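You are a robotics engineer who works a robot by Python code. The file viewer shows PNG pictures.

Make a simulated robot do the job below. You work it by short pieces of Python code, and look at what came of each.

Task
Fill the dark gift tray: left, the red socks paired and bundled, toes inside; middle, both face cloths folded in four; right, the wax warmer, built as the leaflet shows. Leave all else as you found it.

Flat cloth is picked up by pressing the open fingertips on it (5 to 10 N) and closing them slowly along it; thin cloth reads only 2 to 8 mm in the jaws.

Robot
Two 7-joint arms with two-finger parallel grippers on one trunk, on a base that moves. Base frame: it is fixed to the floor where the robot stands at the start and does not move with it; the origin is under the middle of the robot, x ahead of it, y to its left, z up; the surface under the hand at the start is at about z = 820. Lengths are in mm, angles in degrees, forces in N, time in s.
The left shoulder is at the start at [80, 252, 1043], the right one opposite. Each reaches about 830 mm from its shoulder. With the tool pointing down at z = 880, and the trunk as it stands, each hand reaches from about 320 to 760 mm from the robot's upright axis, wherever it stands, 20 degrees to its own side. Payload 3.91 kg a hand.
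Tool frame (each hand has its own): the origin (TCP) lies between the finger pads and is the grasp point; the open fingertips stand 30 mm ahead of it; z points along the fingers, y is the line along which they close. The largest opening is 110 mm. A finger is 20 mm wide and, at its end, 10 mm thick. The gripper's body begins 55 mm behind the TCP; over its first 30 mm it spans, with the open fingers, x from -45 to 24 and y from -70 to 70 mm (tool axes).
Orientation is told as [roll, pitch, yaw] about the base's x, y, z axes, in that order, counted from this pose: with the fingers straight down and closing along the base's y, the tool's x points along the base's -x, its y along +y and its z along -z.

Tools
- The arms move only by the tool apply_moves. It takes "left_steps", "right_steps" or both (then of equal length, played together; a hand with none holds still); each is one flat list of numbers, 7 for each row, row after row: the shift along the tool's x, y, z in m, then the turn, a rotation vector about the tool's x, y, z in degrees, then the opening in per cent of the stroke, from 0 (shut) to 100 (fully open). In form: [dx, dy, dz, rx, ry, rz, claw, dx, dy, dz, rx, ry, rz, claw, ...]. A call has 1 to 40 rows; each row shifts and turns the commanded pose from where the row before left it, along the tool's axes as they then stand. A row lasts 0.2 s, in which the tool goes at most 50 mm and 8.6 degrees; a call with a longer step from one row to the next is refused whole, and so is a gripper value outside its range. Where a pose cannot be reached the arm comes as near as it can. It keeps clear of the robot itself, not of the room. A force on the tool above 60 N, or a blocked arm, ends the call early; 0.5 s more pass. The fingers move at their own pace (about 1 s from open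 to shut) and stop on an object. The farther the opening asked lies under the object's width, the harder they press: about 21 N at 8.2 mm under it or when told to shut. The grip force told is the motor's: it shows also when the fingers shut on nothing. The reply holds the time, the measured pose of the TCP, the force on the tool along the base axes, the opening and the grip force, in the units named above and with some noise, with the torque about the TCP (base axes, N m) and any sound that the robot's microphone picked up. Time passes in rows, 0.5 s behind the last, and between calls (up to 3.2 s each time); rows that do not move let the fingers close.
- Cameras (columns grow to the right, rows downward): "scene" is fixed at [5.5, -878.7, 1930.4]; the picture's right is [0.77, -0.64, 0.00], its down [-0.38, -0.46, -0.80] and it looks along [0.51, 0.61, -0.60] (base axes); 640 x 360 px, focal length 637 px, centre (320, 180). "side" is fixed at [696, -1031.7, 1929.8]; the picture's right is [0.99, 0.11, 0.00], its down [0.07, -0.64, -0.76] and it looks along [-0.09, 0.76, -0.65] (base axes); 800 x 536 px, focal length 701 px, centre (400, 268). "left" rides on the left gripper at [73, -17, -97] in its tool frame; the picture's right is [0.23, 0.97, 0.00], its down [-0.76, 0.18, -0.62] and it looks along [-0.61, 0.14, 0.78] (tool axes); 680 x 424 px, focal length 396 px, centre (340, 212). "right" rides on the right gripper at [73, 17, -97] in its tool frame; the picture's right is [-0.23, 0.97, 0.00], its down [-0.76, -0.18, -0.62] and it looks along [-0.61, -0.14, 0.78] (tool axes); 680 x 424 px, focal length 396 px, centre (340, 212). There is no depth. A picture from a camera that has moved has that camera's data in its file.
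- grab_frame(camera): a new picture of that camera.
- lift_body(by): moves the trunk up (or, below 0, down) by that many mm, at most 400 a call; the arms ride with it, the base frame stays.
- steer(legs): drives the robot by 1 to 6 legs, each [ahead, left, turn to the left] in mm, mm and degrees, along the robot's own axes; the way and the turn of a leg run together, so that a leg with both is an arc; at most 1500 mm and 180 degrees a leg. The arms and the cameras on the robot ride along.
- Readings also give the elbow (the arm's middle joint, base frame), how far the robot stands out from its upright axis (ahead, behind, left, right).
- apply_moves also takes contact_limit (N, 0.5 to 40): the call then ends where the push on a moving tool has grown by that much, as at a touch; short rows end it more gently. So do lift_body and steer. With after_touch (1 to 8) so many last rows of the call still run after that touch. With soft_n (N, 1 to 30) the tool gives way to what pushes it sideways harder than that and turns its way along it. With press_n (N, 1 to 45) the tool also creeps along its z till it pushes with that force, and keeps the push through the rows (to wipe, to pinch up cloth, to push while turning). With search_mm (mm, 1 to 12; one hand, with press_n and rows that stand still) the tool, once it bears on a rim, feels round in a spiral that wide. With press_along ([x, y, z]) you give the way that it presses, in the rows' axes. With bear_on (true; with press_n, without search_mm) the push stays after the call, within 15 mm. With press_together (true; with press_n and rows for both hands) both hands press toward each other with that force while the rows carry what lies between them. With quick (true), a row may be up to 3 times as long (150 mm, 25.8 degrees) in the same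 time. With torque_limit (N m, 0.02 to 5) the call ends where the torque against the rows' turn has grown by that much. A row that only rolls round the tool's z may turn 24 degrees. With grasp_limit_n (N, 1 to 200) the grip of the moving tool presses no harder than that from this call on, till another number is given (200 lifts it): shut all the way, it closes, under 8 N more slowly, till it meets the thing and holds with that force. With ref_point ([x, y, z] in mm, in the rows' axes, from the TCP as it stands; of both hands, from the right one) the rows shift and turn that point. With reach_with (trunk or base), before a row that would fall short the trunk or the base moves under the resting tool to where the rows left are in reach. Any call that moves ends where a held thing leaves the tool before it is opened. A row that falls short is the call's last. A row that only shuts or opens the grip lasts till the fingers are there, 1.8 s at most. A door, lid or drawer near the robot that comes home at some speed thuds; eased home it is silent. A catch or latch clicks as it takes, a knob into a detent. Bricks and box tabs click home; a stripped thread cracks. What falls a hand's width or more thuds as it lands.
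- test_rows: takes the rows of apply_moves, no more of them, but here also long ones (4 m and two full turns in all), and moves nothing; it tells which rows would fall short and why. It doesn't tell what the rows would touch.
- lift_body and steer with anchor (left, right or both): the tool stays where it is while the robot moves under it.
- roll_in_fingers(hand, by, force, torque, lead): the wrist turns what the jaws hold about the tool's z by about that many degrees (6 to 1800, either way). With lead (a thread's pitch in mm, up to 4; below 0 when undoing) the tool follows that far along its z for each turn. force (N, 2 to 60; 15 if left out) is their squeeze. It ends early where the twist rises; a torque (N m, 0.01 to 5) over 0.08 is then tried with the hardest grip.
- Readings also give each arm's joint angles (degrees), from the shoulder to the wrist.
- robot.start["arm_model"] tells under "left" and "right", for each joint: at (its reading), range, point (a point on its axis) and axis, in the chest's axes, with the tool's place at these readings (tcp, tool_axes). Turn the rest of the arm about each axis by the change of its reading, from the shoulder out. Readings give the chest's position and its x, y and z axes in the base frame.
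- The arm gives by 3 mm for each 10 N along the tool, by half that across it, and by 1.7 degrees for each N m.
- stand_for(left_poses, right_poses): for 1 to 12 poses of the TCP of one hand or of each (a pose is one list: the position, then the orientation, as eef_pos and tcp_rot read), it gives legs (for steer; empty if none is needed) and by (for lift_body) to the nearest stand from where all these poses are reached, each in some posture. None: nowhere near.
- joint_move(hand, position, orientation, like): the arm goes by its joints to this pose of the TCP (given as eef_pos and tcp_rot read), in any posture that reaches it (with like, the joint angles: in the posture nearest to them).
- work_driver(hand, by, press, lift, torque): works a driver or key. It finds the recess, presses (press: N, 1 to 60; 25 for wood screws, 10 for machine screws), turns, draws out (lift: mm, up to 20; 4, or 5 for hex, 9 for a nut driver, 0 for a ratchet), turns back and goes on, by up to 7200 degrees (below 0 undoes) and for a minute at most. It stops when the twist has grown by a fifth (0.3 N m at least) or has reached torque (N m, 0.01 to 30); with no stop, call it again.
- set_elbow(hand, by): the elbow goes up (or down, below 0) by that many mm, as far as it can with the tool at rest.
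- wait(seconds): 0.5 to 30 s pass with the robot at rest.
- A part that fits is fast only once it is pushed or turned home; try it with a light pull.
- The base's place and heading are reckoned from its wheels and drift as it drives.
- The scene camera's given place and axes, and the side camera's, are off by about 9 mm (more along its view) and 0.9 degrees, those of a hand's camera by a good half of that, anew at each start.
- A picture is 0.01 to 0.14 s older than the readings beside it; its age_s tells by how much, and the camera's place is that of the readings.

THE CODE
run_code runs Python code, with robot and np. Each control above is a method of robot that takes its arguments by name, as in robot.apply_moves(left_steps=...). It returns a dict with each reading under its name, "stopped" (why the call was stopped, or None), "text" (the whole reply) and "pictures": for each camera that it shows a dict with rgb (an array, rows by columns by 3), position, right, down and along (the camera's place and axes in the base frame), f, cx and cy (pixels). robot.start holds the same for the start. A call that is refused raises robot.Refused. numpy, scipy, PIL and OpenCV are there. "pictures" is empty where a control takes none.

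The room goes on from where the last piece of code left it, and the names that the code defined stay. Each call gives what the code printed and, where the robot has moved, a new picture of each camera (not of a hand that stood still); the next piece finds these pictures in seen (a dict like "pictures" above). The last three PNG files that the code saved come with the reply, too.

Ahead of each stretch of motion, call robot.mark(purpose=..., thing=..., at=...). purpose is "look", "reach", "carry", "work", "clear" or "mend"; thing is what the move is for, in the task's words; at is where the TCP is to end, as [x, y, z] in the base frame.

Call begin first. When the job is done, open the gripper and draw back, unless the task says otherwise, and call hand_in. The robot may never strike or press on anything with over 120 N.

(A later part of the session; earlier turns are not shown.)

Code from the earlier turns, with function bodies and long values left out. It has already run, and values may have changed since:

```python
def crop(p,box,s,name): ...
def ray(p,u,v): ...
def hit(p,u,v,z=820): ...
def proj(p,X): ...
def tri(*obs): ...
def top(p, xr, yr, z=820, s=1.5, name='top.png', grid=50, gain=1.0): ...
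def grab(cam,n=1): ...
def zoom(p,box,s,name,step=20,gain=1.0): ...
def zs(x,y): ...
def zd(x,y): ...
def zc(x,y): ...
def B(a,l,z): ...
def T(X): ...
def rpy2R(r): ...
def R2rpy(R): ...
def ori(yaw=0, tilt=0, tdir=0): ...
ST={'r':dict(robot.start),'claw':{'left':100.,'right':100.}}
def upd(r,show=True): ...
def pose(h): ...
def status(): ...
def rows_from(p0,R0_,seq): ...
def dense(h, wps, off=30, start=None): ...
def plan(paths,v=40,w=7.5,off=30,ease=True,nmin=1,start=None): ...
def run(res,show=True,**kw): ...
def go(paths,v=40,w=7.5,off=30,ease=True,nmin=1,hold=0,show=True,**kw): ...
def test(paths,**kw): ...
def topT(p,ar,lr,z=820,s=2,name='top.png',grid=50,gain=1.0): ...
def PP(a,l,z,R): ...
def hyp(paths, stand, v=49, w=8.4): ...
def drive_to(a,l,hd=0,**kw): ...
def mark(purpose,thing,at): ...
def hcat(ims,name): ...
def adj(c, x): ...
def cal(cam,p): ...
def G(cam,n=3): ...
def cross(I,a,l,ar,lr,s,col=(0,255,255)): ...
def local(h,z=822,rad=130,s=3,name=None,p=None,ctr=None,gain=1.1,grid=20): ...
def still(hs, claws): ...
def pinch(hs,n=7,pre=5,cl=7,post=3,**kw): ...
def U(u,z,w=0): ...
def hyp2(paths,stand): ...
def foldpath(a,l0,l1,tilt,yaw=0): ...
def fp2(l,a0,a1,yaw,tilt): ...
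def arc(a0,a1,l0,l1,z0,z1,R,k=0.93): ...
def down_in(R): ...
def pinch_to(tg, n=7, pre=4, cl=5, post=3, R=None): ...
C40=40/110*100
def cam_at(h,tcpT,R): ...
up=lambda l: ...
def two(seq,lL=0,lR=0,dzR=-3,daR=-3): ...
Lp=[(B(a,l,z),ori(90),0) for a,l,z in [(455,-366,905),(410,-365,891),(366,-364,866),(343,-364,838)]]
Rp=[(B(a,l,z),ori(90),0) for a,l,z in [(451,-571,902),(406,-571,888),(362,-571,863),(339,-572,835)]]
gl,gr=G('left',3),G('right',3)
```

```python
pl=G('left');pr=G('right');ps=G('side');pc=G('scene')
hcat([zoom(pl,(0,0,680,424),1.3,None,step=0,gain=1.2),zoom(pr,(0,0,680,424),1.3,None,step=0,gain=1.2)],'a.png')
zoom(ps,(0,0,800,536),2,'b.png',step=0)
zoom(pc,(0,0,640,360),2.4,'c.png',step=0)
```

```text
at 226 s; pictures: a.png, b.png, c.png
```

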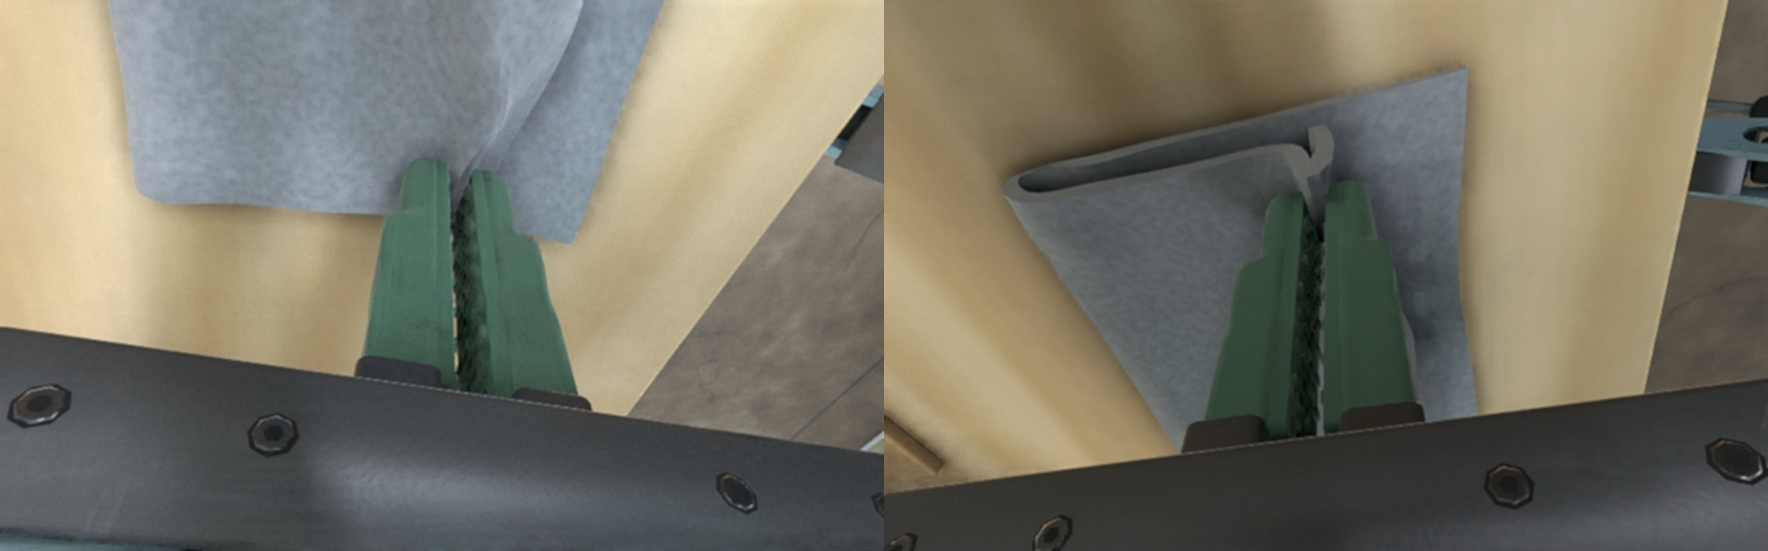

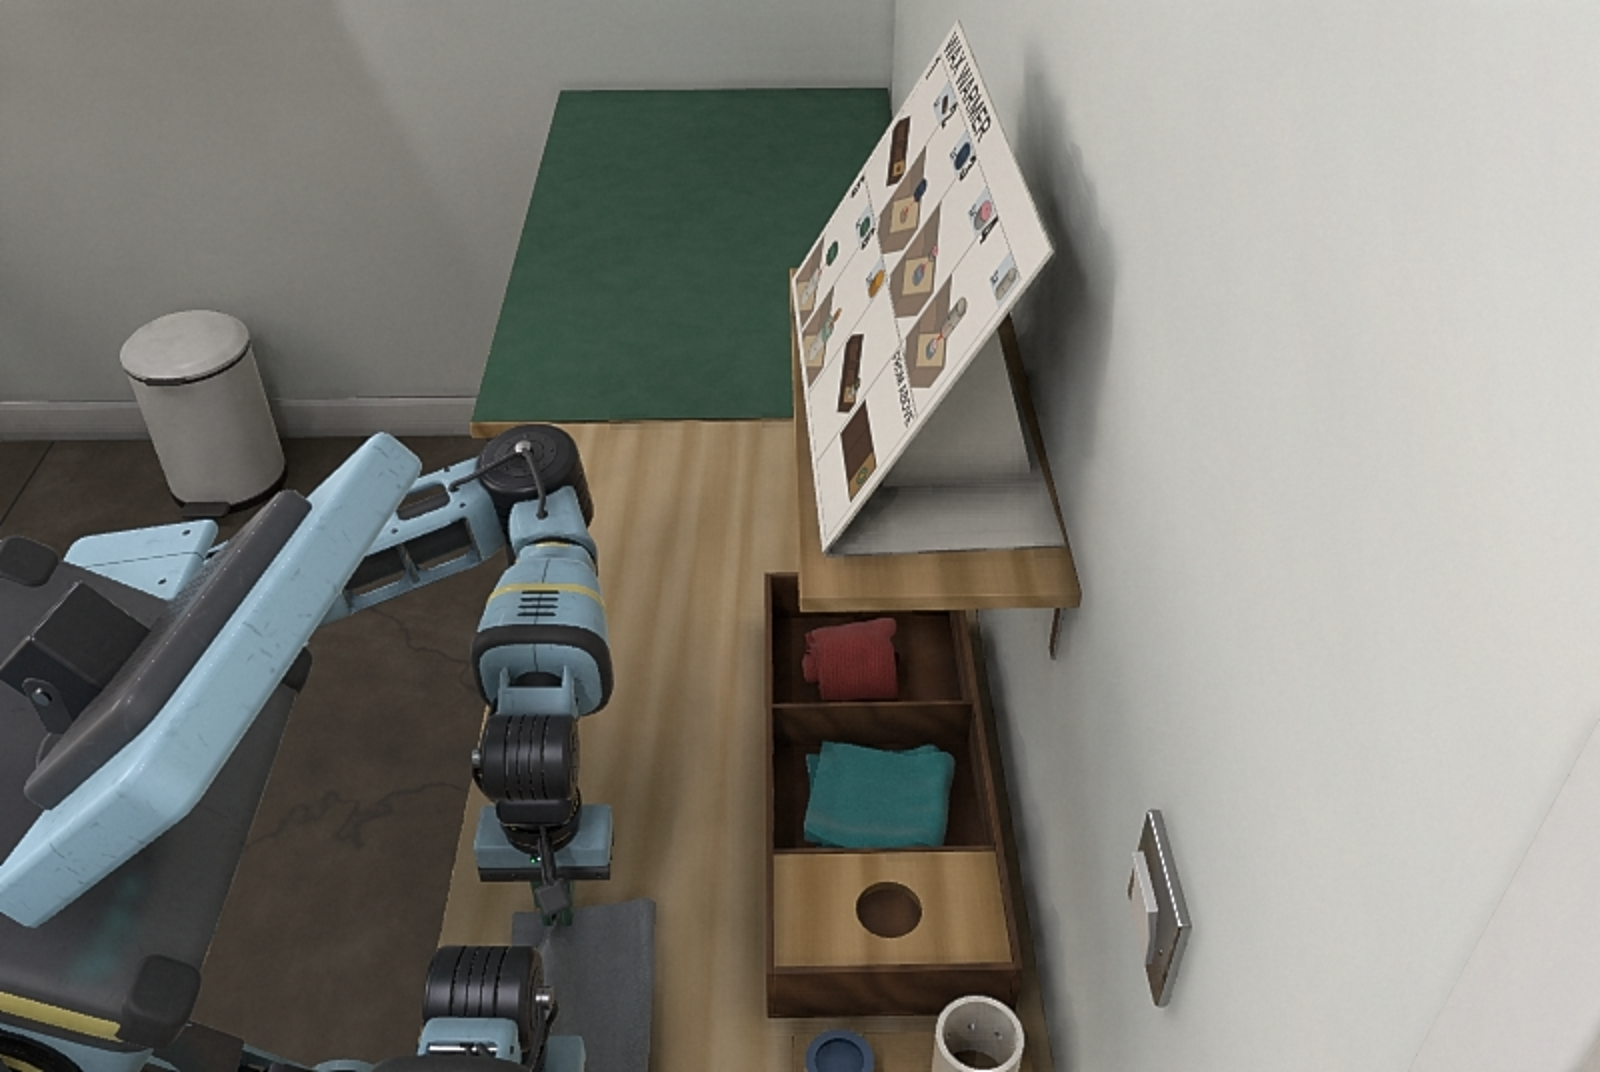

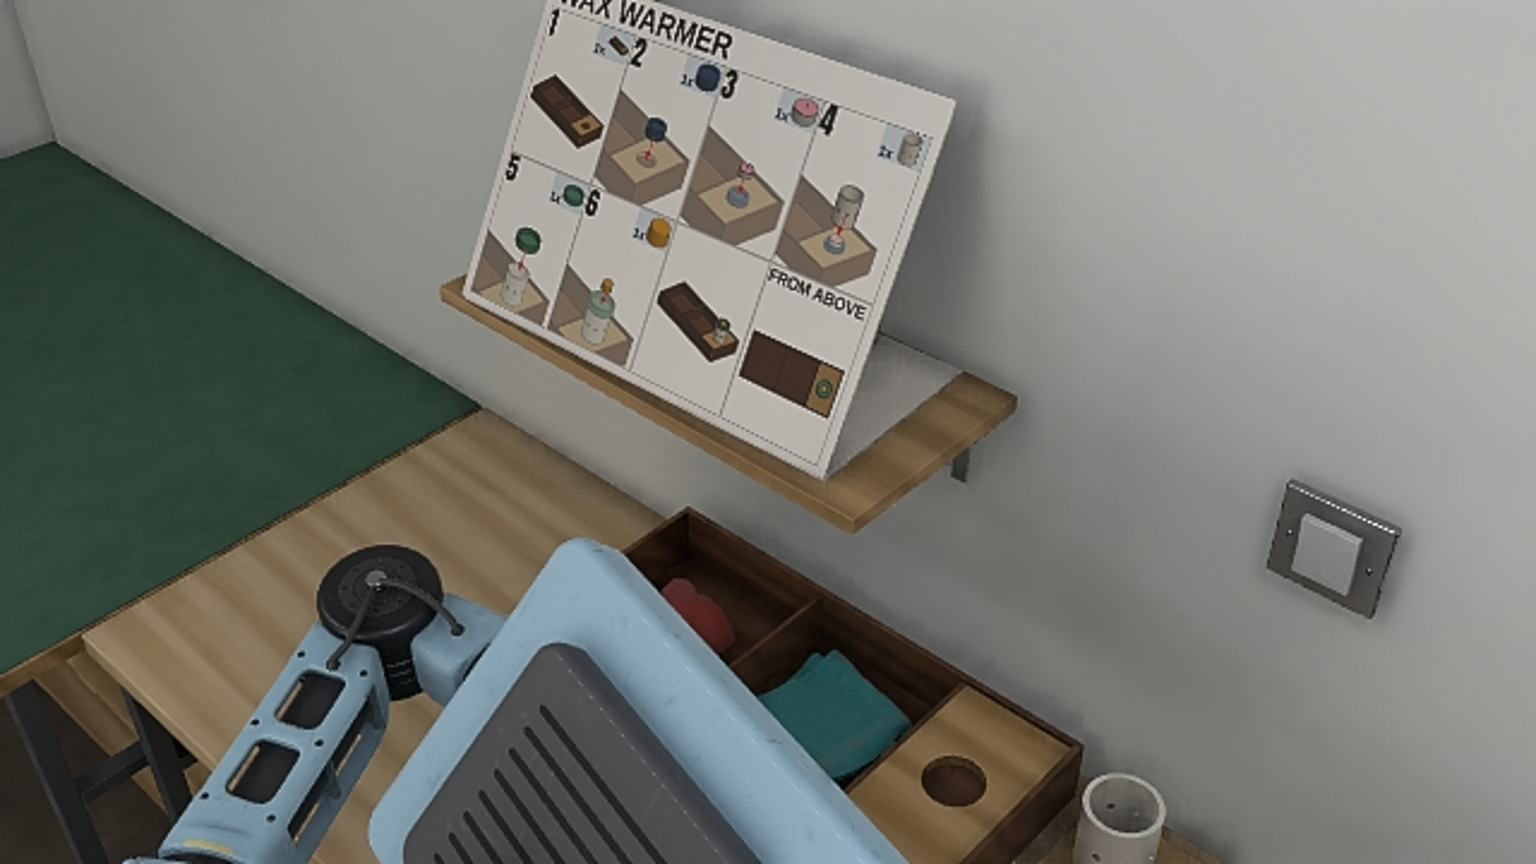

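```python
pl=G('left',6);pr=G('right',6)
zoom(pr,(230,50,450,250),5,'a.png',step=0,gain=1.6)
zoom(pl,(280,0,520,220),4.5,'b.png',step=0,gain=1.2)
print(T(pr['position']),T(pl['position']))
```

```text
[ 321.01194369 -644.64836502  954.7245826 ] [ 359.49373256 -428.78251532  960.64938424]
at 226 s; pictures: a.png, b.png
```

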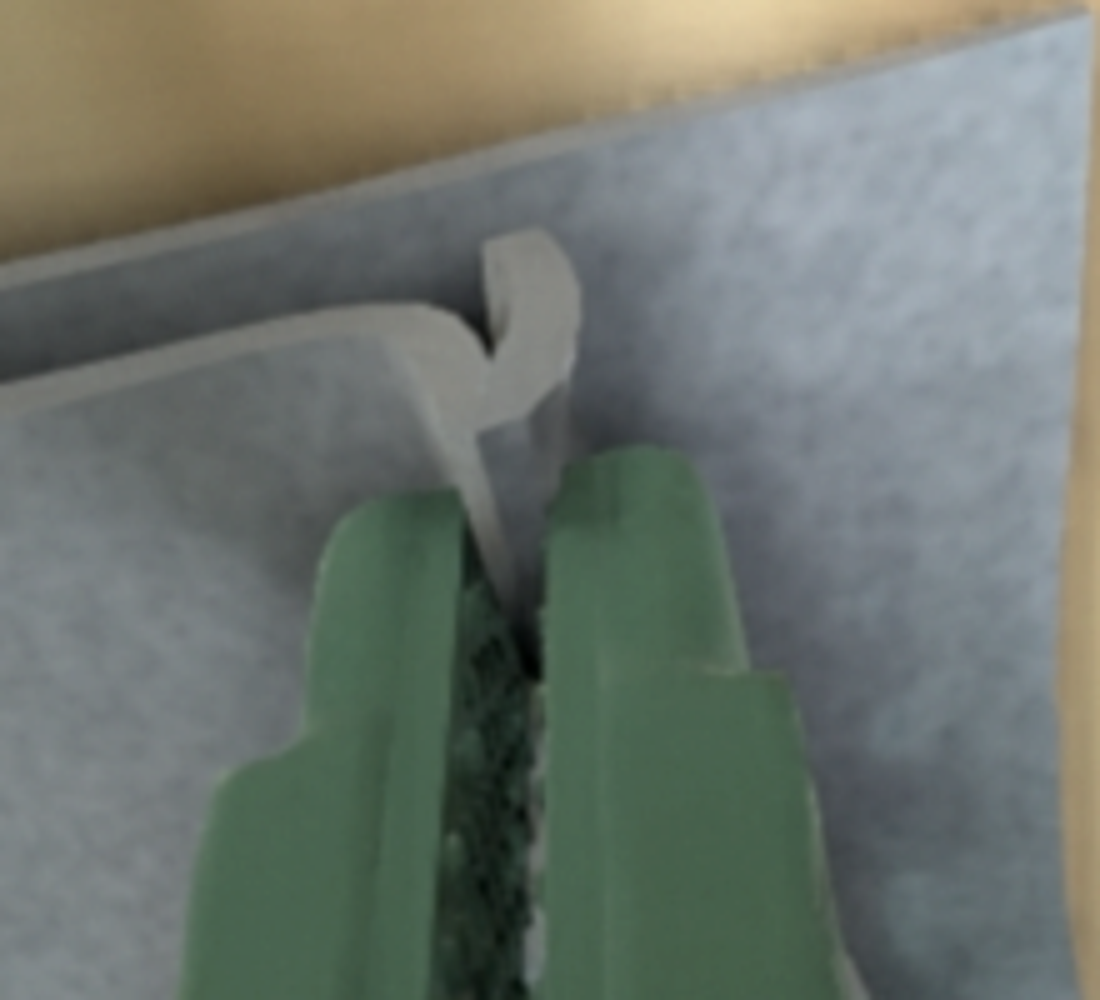

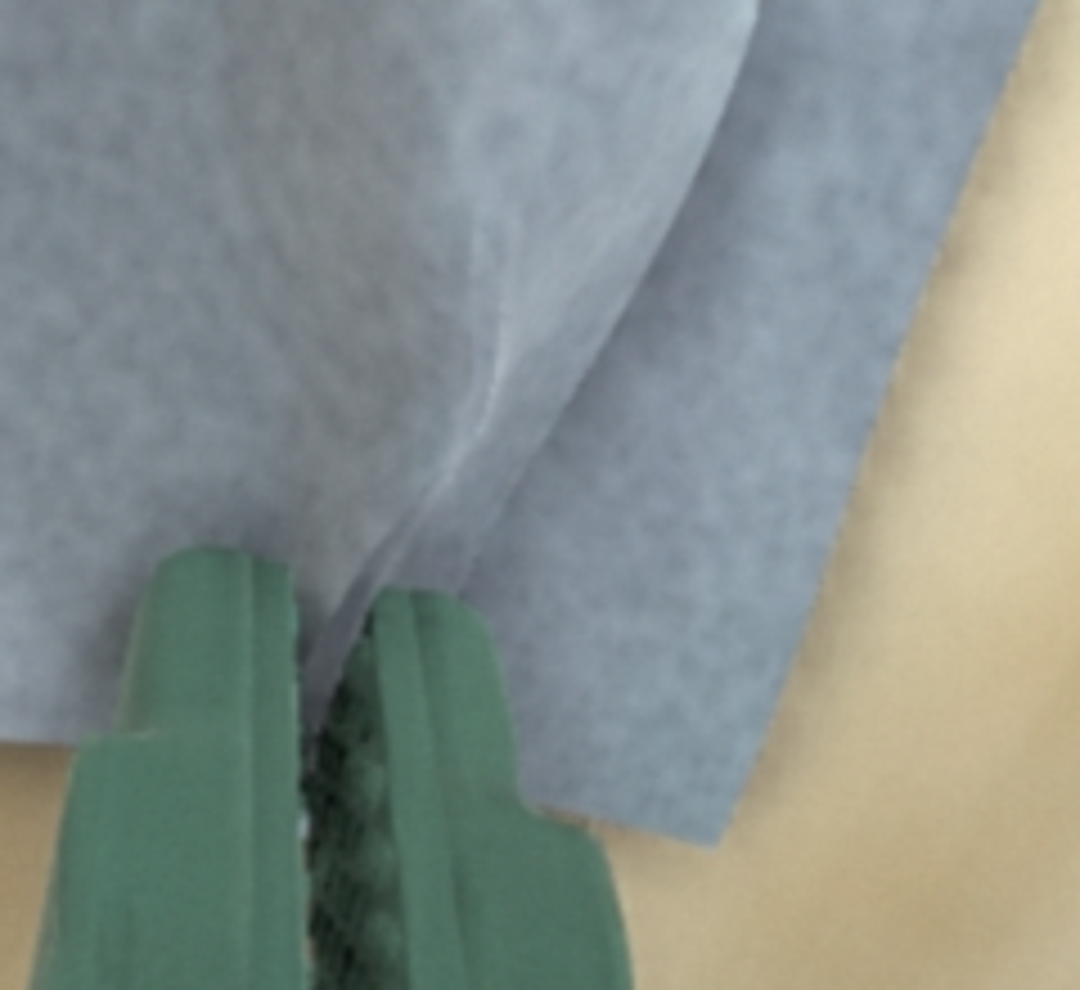

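```python
P={'left':[(B(339,-363.7,844),ori(90,14,180),0),(B(338,-363.7,841),ori(90,22,180),0),(B(342,-363.7,836),ori(90,22,180),0)],
   'right':[(B(336,-571.6,841),ori(90,14,180),0),(B(335,-571.6,838),ori(90,22,180),0),(B(339,-571.6,832.5),ori(90,22,180),0)]}
t=robot.test_rows(**plan(P,v=5,w=5));print(t['text'])
```

```text
every row is in reach
at 226 s; pictures: scene, side
```

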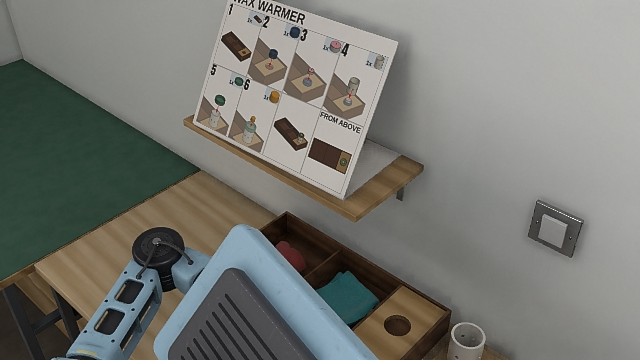

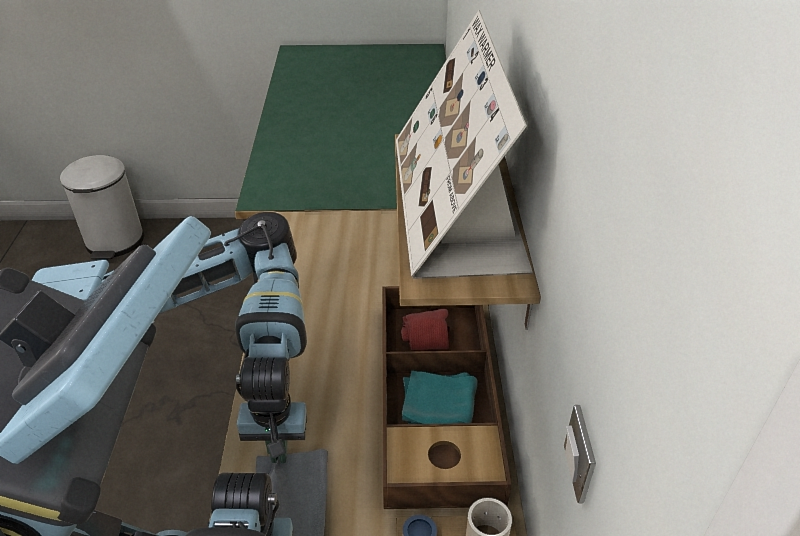

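```python
mark('work','grey face cloth',B(342,-363.7,864))
go(P,v=5,w=5)
pl=G('left',4);pr=G('right',4)
hcat([zoom(pl,(180,0,560,260),2.6,None,step=0,gain=1.2),zoom(pr,(60,0,500,260),2.6,None,step=0,gain=1.5)],'a.png')
```

```text
t 228.1 stopped: None base [2.4, -454.3, 7.7] chest z 1058.2
  left tcpT [ 353.3 -363.6  863.8] tipT [ 342.2 -363.6  835.9] rpy [21.7, -0.1, 98.0] F [-0.3, 0.4, 0.6] gap 4.2 grip 19.7 elbT [ 326.  -72. 1068.] q [128, 28, -97, 105, -66, 90, -14]
  right tcpT [ 350.6 -571.6  860.1] tipT [ 339.3 -571.6  832.3] rpy [22.0, 0.0, 98.1] F [0.1, -0.1, -0.2] gap 4.2 grip 21.1 elbT [ 311. -860. 1049.] q [124, 33, -92, 108, 111, -94, -15]
  >> left joints allow a turn about the tool's z of: [160.0, -220.0]
  >> right joints allow a turn about the tool's z of: [220.0, -160.0]
at 228 s; pictures: scene, right, left, side
```

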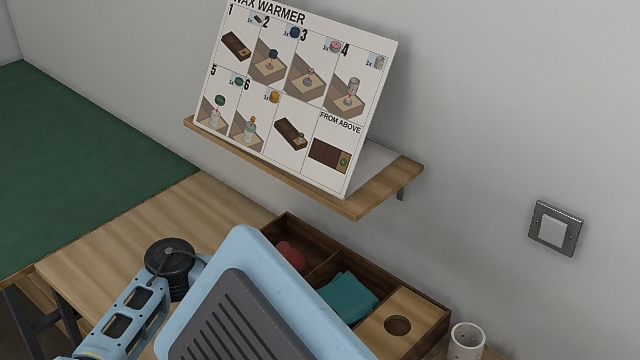

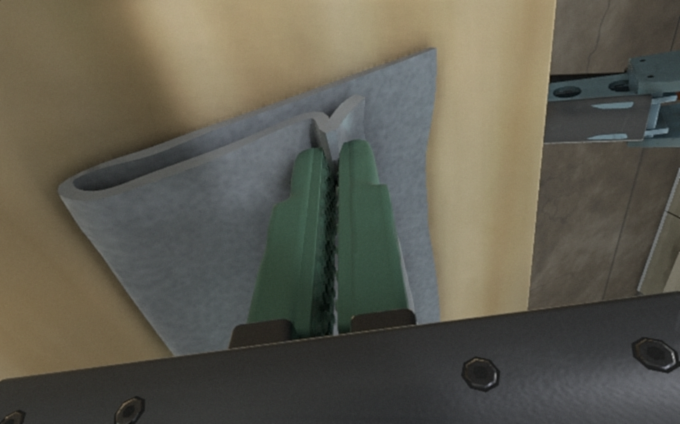

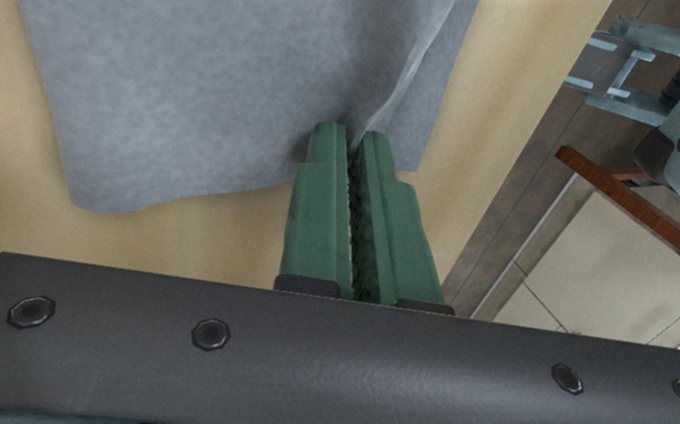

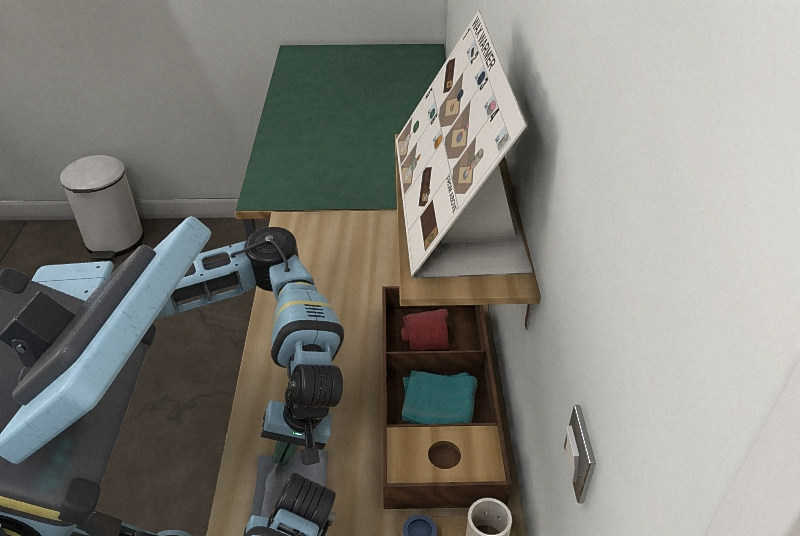

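```python
res={}
for h in('left','right'):
    p,R=pose(h);print(T(R[:,1]))
    s=1 if T(R[:,1])[0]<0 else -1
    rows=[]
    for i in range(4): rows+=[0.,s*0.0044,0.,0.,0.,0.,float((i+1)/4*C40)]
    rows+=[0.,0.,0.,0.,0.,0.,float(C40)]
    res[h+'_steps']=rows
mark('clear','grey face cloth',B(337,-363.7,870))
run(res)
```

```text
[-9.29132572e-01 -6.45329504e-04  3.69746194e-01]
[-0.92718244 -0.00161824  0.37460659]
t 229.2 stopped: None base [2.4, -454.3, 7.7] chest z 1058.2
  left tcpT [ 336.8 -363.2  869.9] tipT [ 325.7 -363.2  842. ] rpy [21.7, 0.0, 97.9] F [0.4, 0.6, 0.6] gap 40.0 grip 0.1 elbT [ 324.  -68. 1071.] q [128, 29, -96, 109, -66, 89, -11]
  right tcpT [ 334.3 -571.5  866.7] tipT [ 323.2 -571.5  838.8] rpy [21.8, 0.0, 98.1] F [0.1, -0.1, -0.3] gap 40.0 grip 0.1 elbT [ 309. -864. 1051.] q [124, 34, -92, 111, 112, -93, -12]
  >> left joints allow a turn about the tool's z of: [160.0, -220.0]
  >> right joints allow a turn about the tool's z of: [220.0, -160.0]
at 229 s; pictures: scene, right, left, side
```

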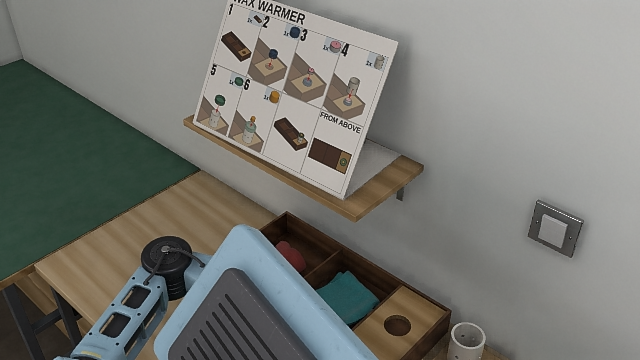

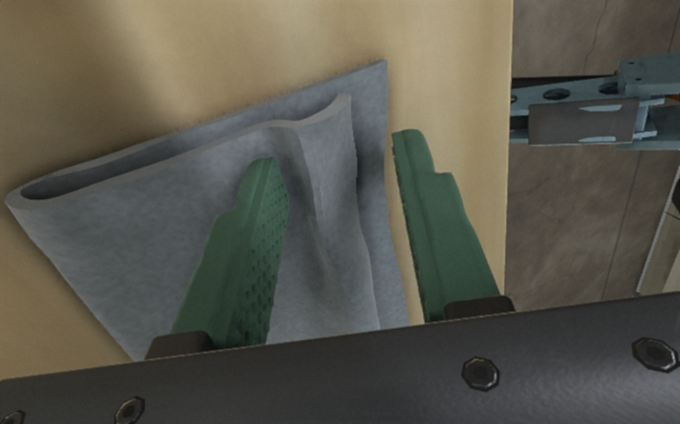

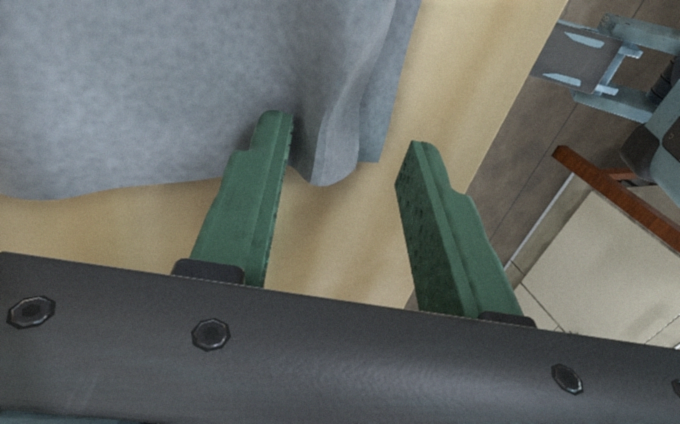

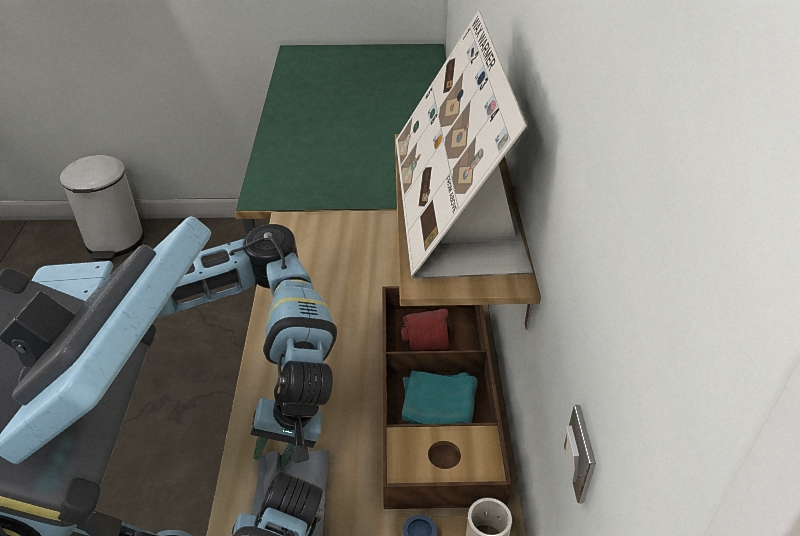

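```python
pl=G('left',6);pr=G('right',6)
zoom(pr,(200,40,450,340),3.5,'a.png',step=0,gain=1.6)
zoom(pl,(230,0,460,220),4.5,'b.png',step=0,gain=1.2)
hcat([topT(pl,(270,450),(-520,-320),z=829,s=4,name=None,grid=20,gain=1.2),topT(pr,(270,450),(-640,-480),z=825,s=4,name=None,grid=20,gain=1.5)],'c.png')
```

```text
at 229 s; pictures: a.png, b.png, c.png
```

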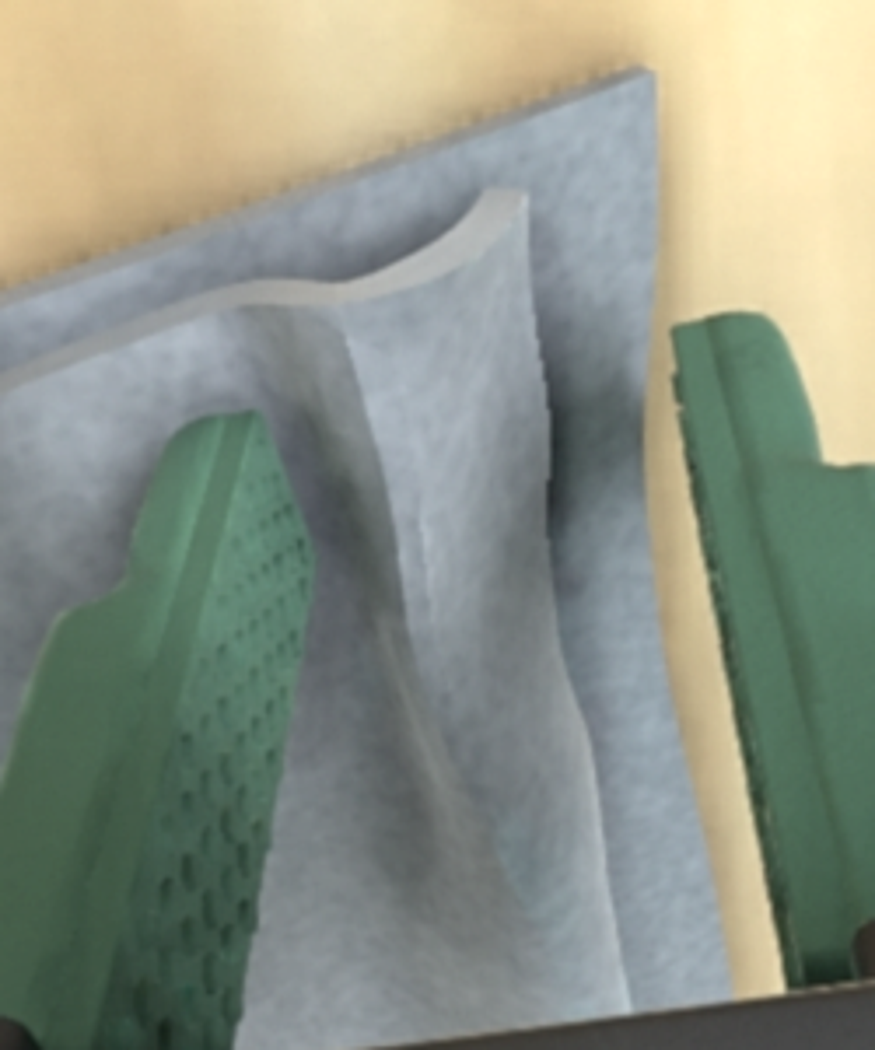

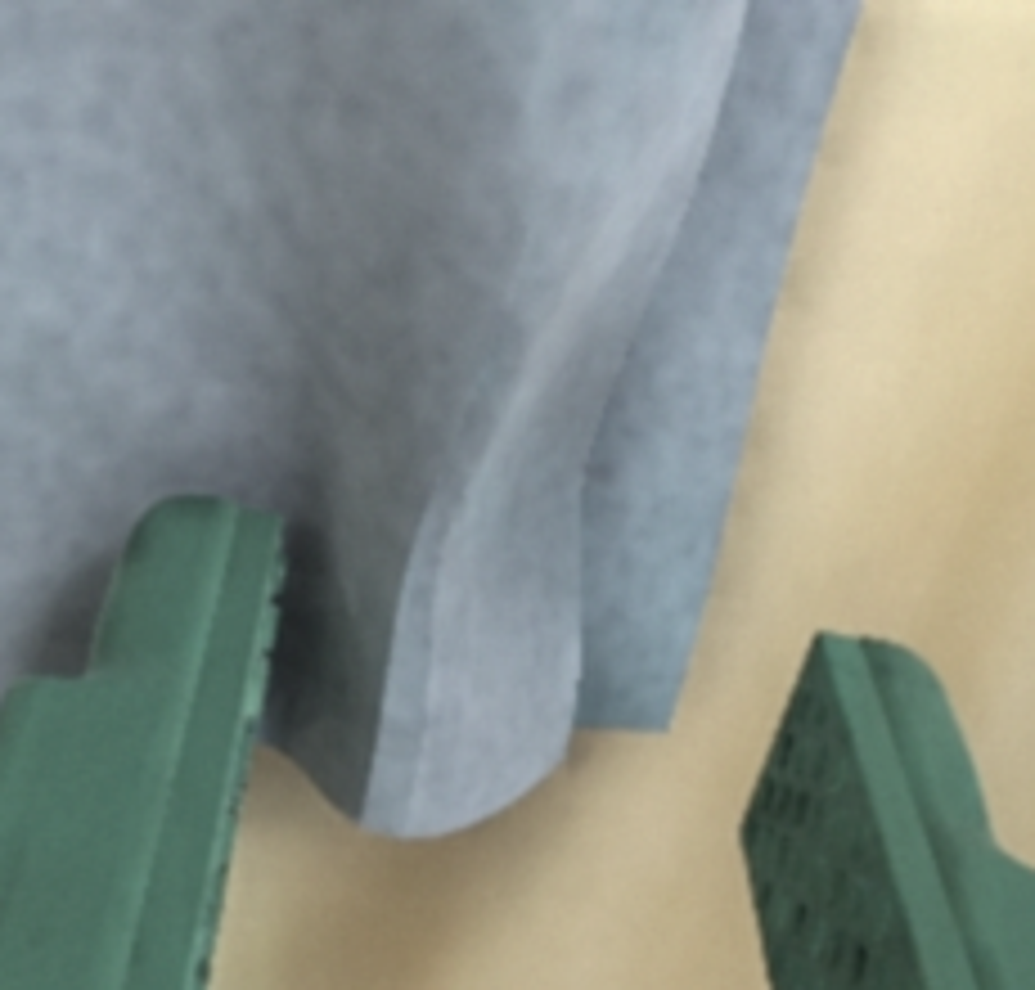

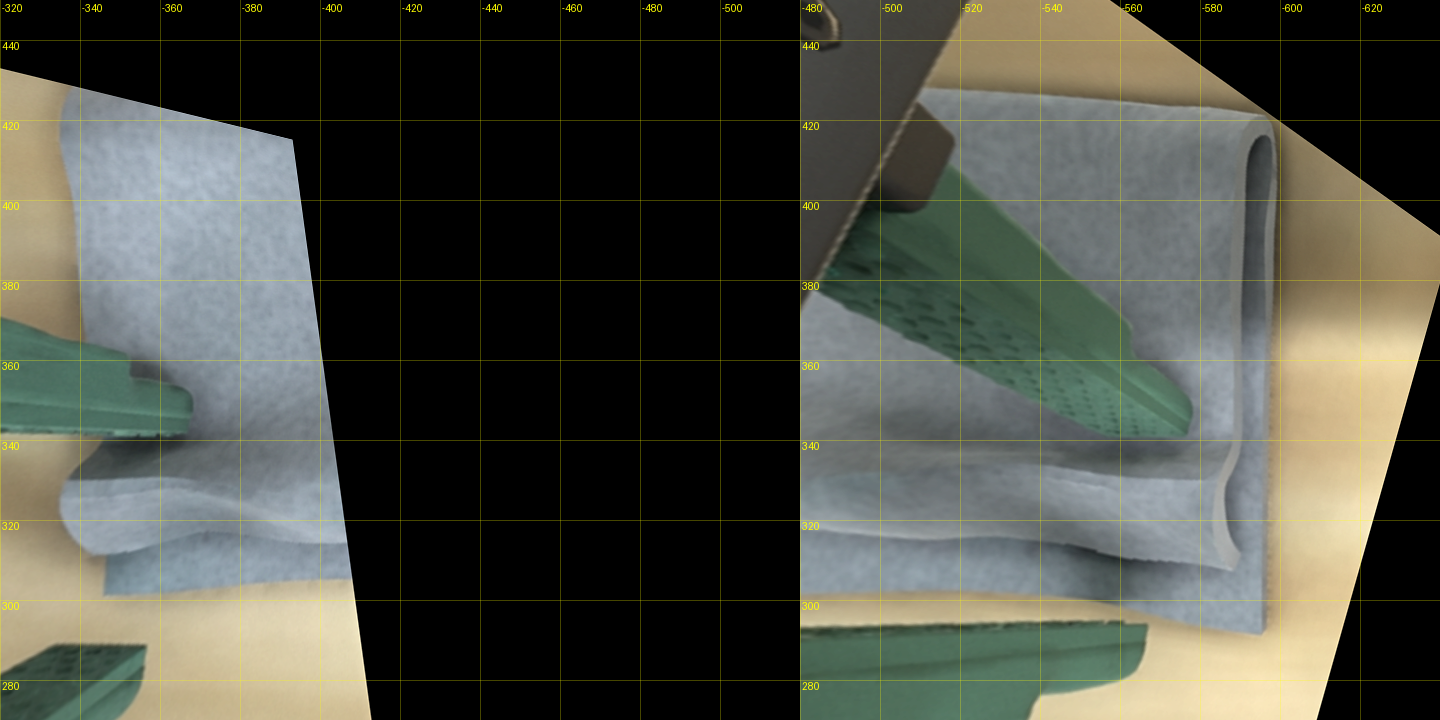

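```python
P={'left':[(B(319,-362,853),ori(90,16,180),None),(B(302,-361,851),ori(90,9,180),None),(B(297,-361,841),ori(90,7,180),None),(B(293,-361,834),ori(90,7,180),None)],
   'right':[(B(317,-573,848),ori(90,16,180),None),(B(303,-574,846),ori(90,9,180),None),(B(297,-574,836),ori(90,7,180),None),(B(292,-574,830),ori(90,7,180),None)]}
mark('work','grey face cloth',B(297,-361,864))
go(P,v=9,w=5)
print(ST['r']['text'])
```

```text
t 231.3 stopped: None base [2.4, -454.3, 7.7] chest z 1057.1
  left tcpT [ 297.1 -361.5  865. ] tipT [ 293.3 -361.4  835.2] rpy [7.3, -0.2, 98.0] F [0.8, 0.4, 1.5] gap 40.3 grip 0.6 elbT [ 316.  -56. 1091.] q [132, 31, -98, 126, -78, 82, 4]
  right tcpT [ 296.4 -573.9  860.7] tipT [ 292.6 -573.9  830.9] rpy [7.3, -0.1, 98.1] F [1.5, -0.2, 2.2] gap 40.0 grip 0.3 elbT [ 298. -882. 1063.] q [127, 37, -93, 129, 99, -87, 1]
  >> left joints allow a turn about the tool's z of: [170.0, -190.0]
  >> right joints allow a turn about the tool's z of: [170.0, -170.0]
clock: 231.3
left_eef_pos: [344.5, -316.6, 865.0]
left_tcp_rot: [7.3, -0.2, 98.0]
left_contact_force: [0.8, 0.4, 1.5]
left_wrist_torque: [-0.02, -0.06, 0.01]
left_finger_gap: 40.3
left_grip_force: 0.6
left_joint angles: [132.5, 30.7, -98.2, 126.1, -78.1, 82.2, 3.7]
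left_elbow: [321.1, -11.0, 1091.0]
right_eef_pos: [373.4, -527.1, 860.7]
right_tcp_rot: [7.3, -0.1, 98.1]
right_contact_force: [1.5, -0.2, 2.2]
right_wrist_torque: [0.05, -0.01, -0.01]
right_finger_gap: 40.0
right_grip_force: 0.3
right_joint angles: [127.0, 37.2, -93.4, 129.0, 98.9, -87.0, 0.9]
right_elbow: [418.2, -832.0, 1062.9]
left joints allow a turn about the tool's z of: [170.0, -190.0]
right joints allow a turn about the tool's z of: [170.0, -170.0]
trunk travel left (down, up): [-308.0, 206.0]
robot x, y, heading: [2.4, -454.3, 7.7]
stands out: [460.0, 310.0, 460.0, 500.0]
chest position: [62.8, -446.9, 1057.1]
chest axes: [[0.8291, 0.1135, -0.5475], [-0.1356, 0.9908, 0.0], [0.5425, 0.0743, 0.8368]]
at 231 s; pictures: scene, right, left, side
```

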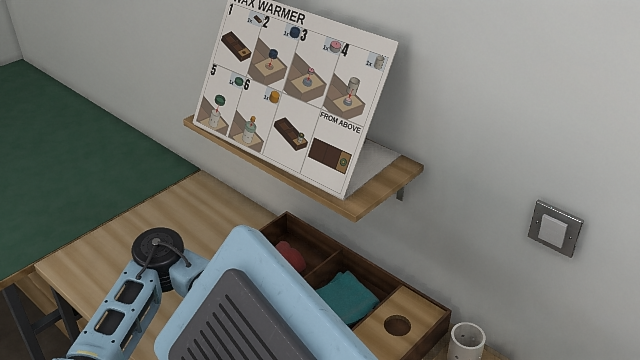

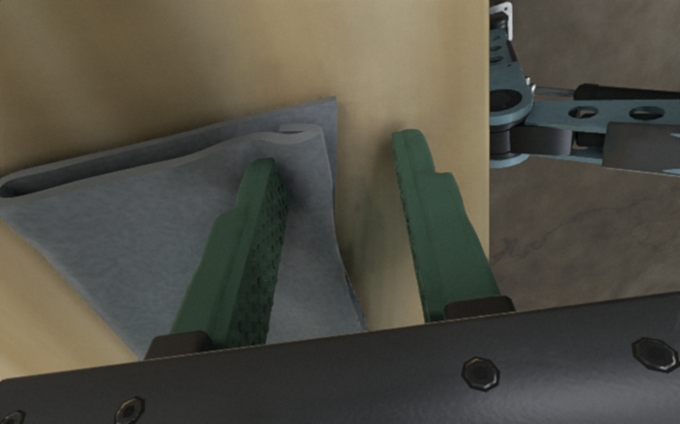

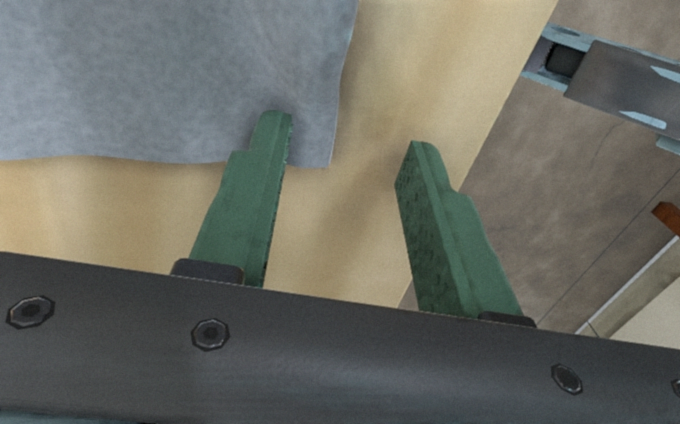

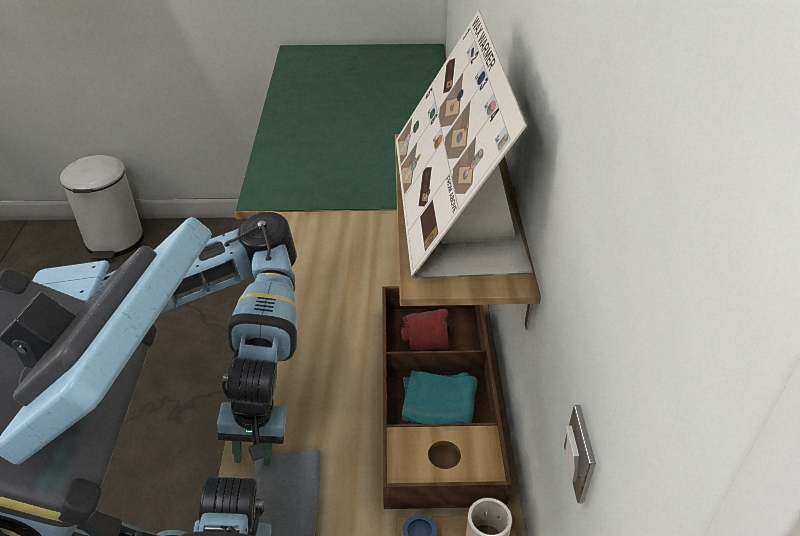

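```python
pl=G('left',6);pr=G('right',6)
zoom(pr,(170,70,420,350),3.7,'a.png',step=0,gain=1.7)
zoom(pl,(200,0,430,220),4.5,'b.png',step=0,gain=1.2)
hcat([topT(pl,(270,450),(-520,-320),z=829,s=4,name=None,grid=20,gain=1.2),topT(pr,(270,450),(-640,-480),z=825,s=4,name=None,grid=20,gain=1.5)],'c.png')
```

```text
at 231 s; pictures: a.png, b.png, c.png
```

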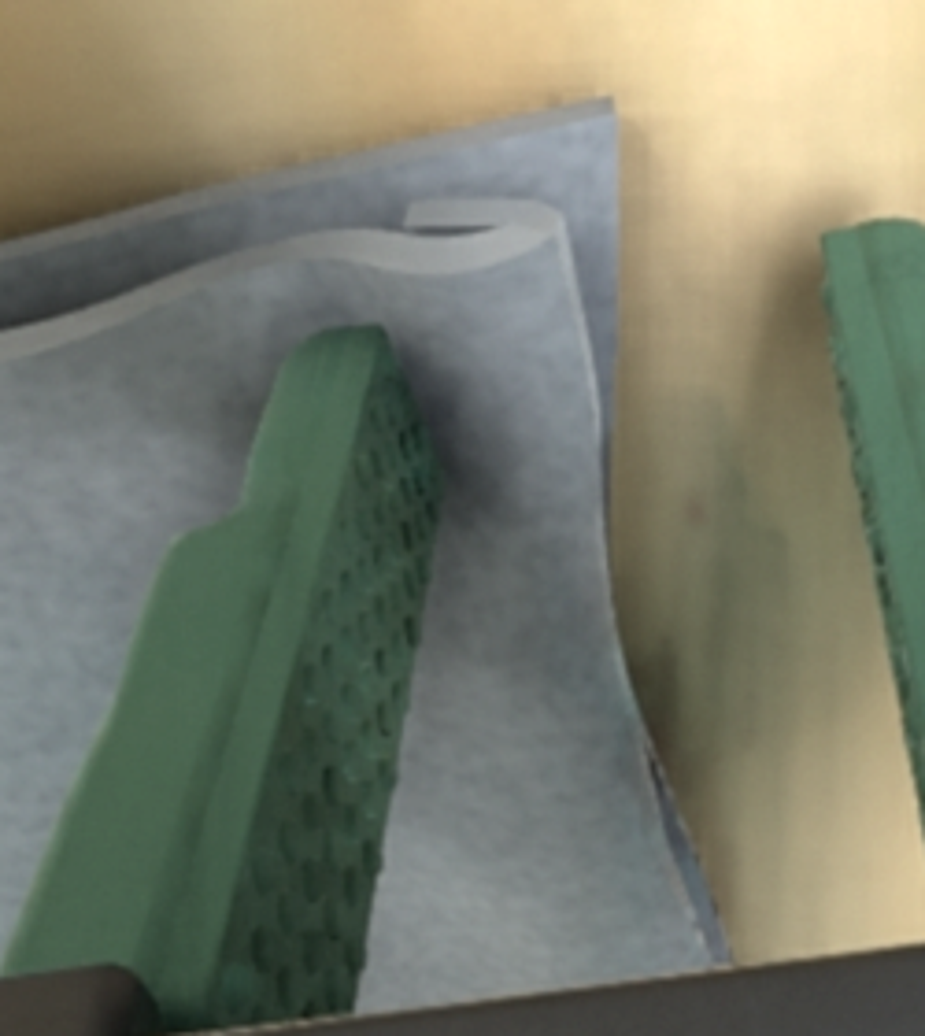

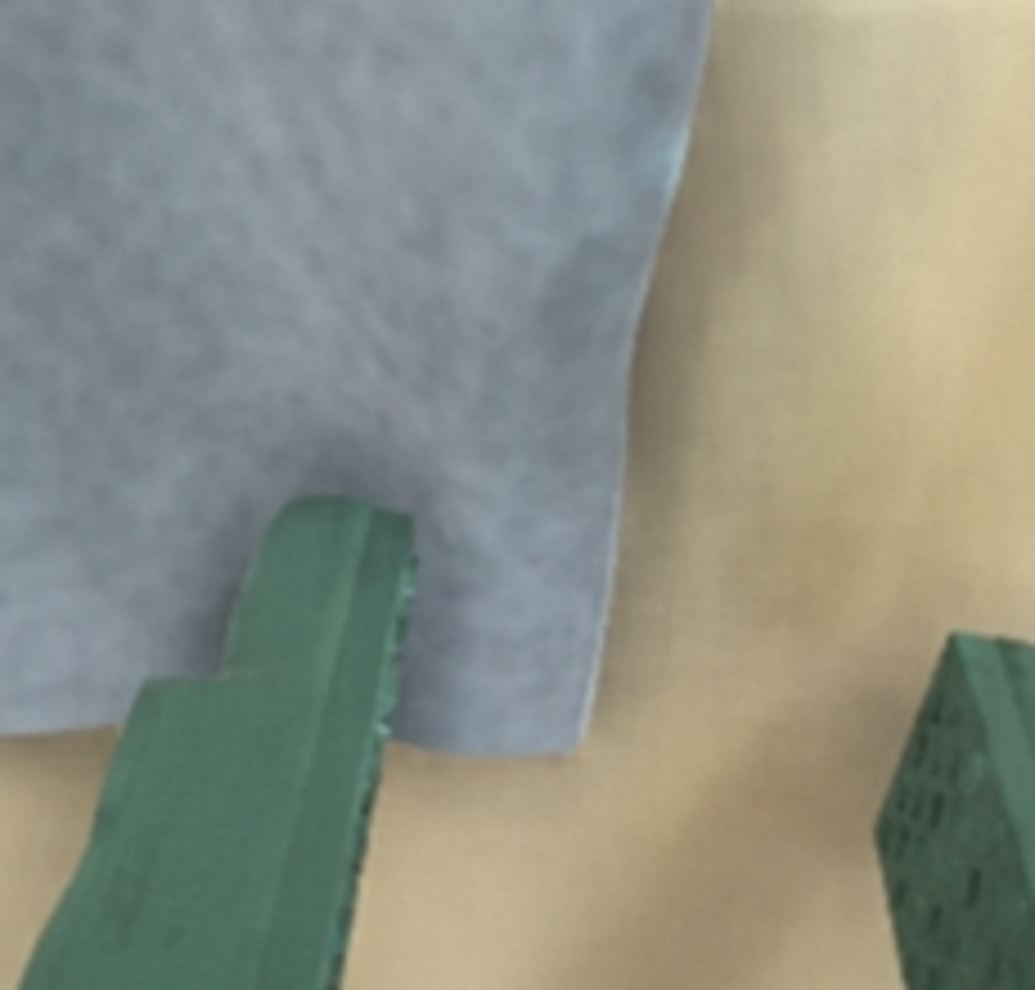

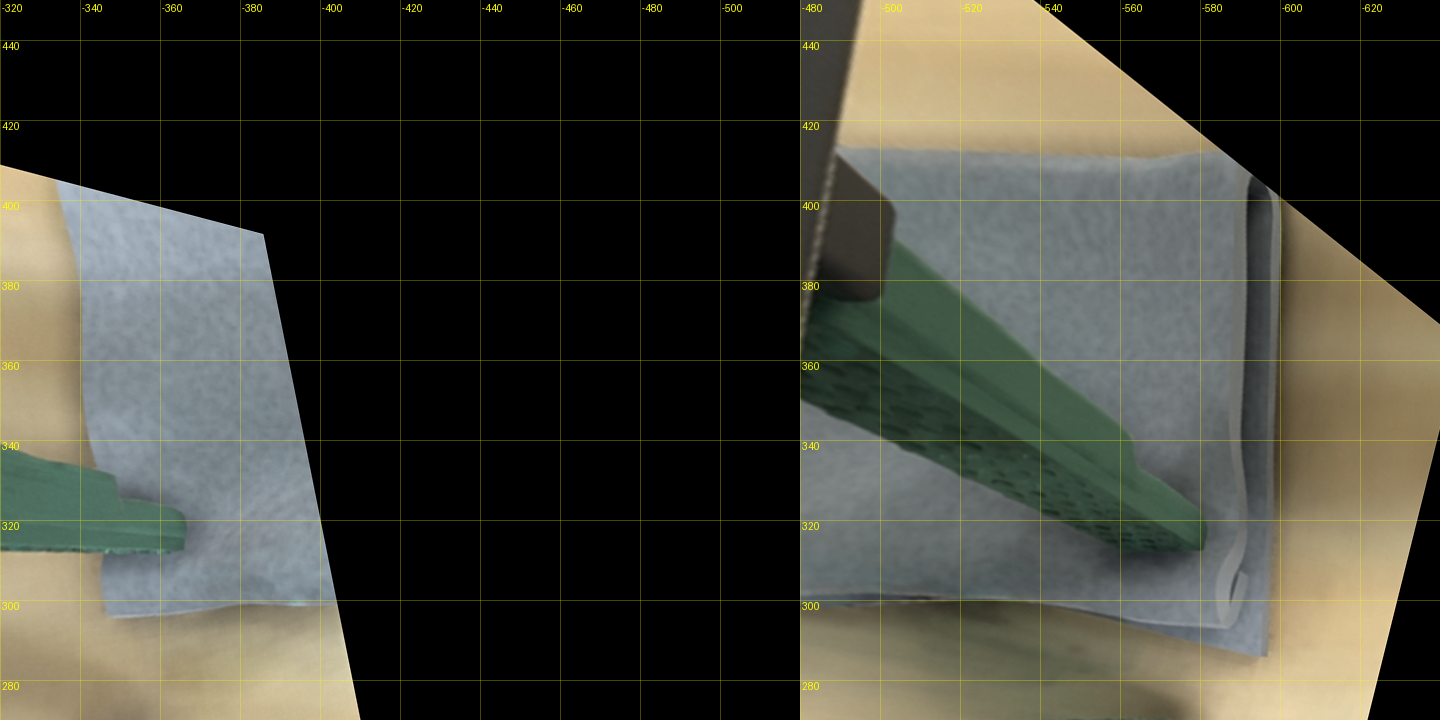

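```python
P={'left':[(B(294,-361.4,837),None,None),(B(299,-361.4,839),None,None)],
   'right':[(B(293.5,-574,833),None,None),(B(298.5,-574,835),None,None)]}
mark('mend','grey face cloth',B(303,-361,869))
go(P,v=3,w=5)
pl=G('left',4);pr=G('right',4)
hcat([zoom(pl,(200,0,430,280),3,None,step=0,gain=1.2),zoom(pr,(170,70,420,350),3,None,step=0,gain=1.7)],'a.png')
hcat([topT(pl,(270,450),(-460,-320),z=829,s=4,name=None,grid=20,gain=1.2),topT(pr,(270,450),(-640,-480),z=825,s=4,name=None,grid=20,gain=1.5)],'c.png')
```

```text
t 232.6 stopped: None base [2.4, -454.3, 7.7] chest z 1057.1
  left tcpT [ 302.5 -361.7  867.8] tipT [ 298.6 -361.6  838.1] rpy [7.4, -0.2, 98.0] F [-0.1, 0.3, -0.4] gap 40.0 grip 0.0 elbT [ 316.  -56. 1091.] q [133, 31, -98, 125, -78, 83, 2]
  right tcpT [ 301.3 -574.2  863.9] tipT [ 297.5 -574.2  834.1] rpy [7.3, -0.1, 98.0] F [0.0, -0.2, -0.3] gap 40.0 grip 0.0 elbT [ 297. -882. 1064.] q [127, 37, -93, 128, 100, -87, 0]
  >> left joints allow a turn about the tool's z of: [170.0, -190.0]
  >> right joints allow a turn about the tool's z of: [170.0, -170.0]
at 233 s; pictures: scene, right, left, side, a.png, c.png
```

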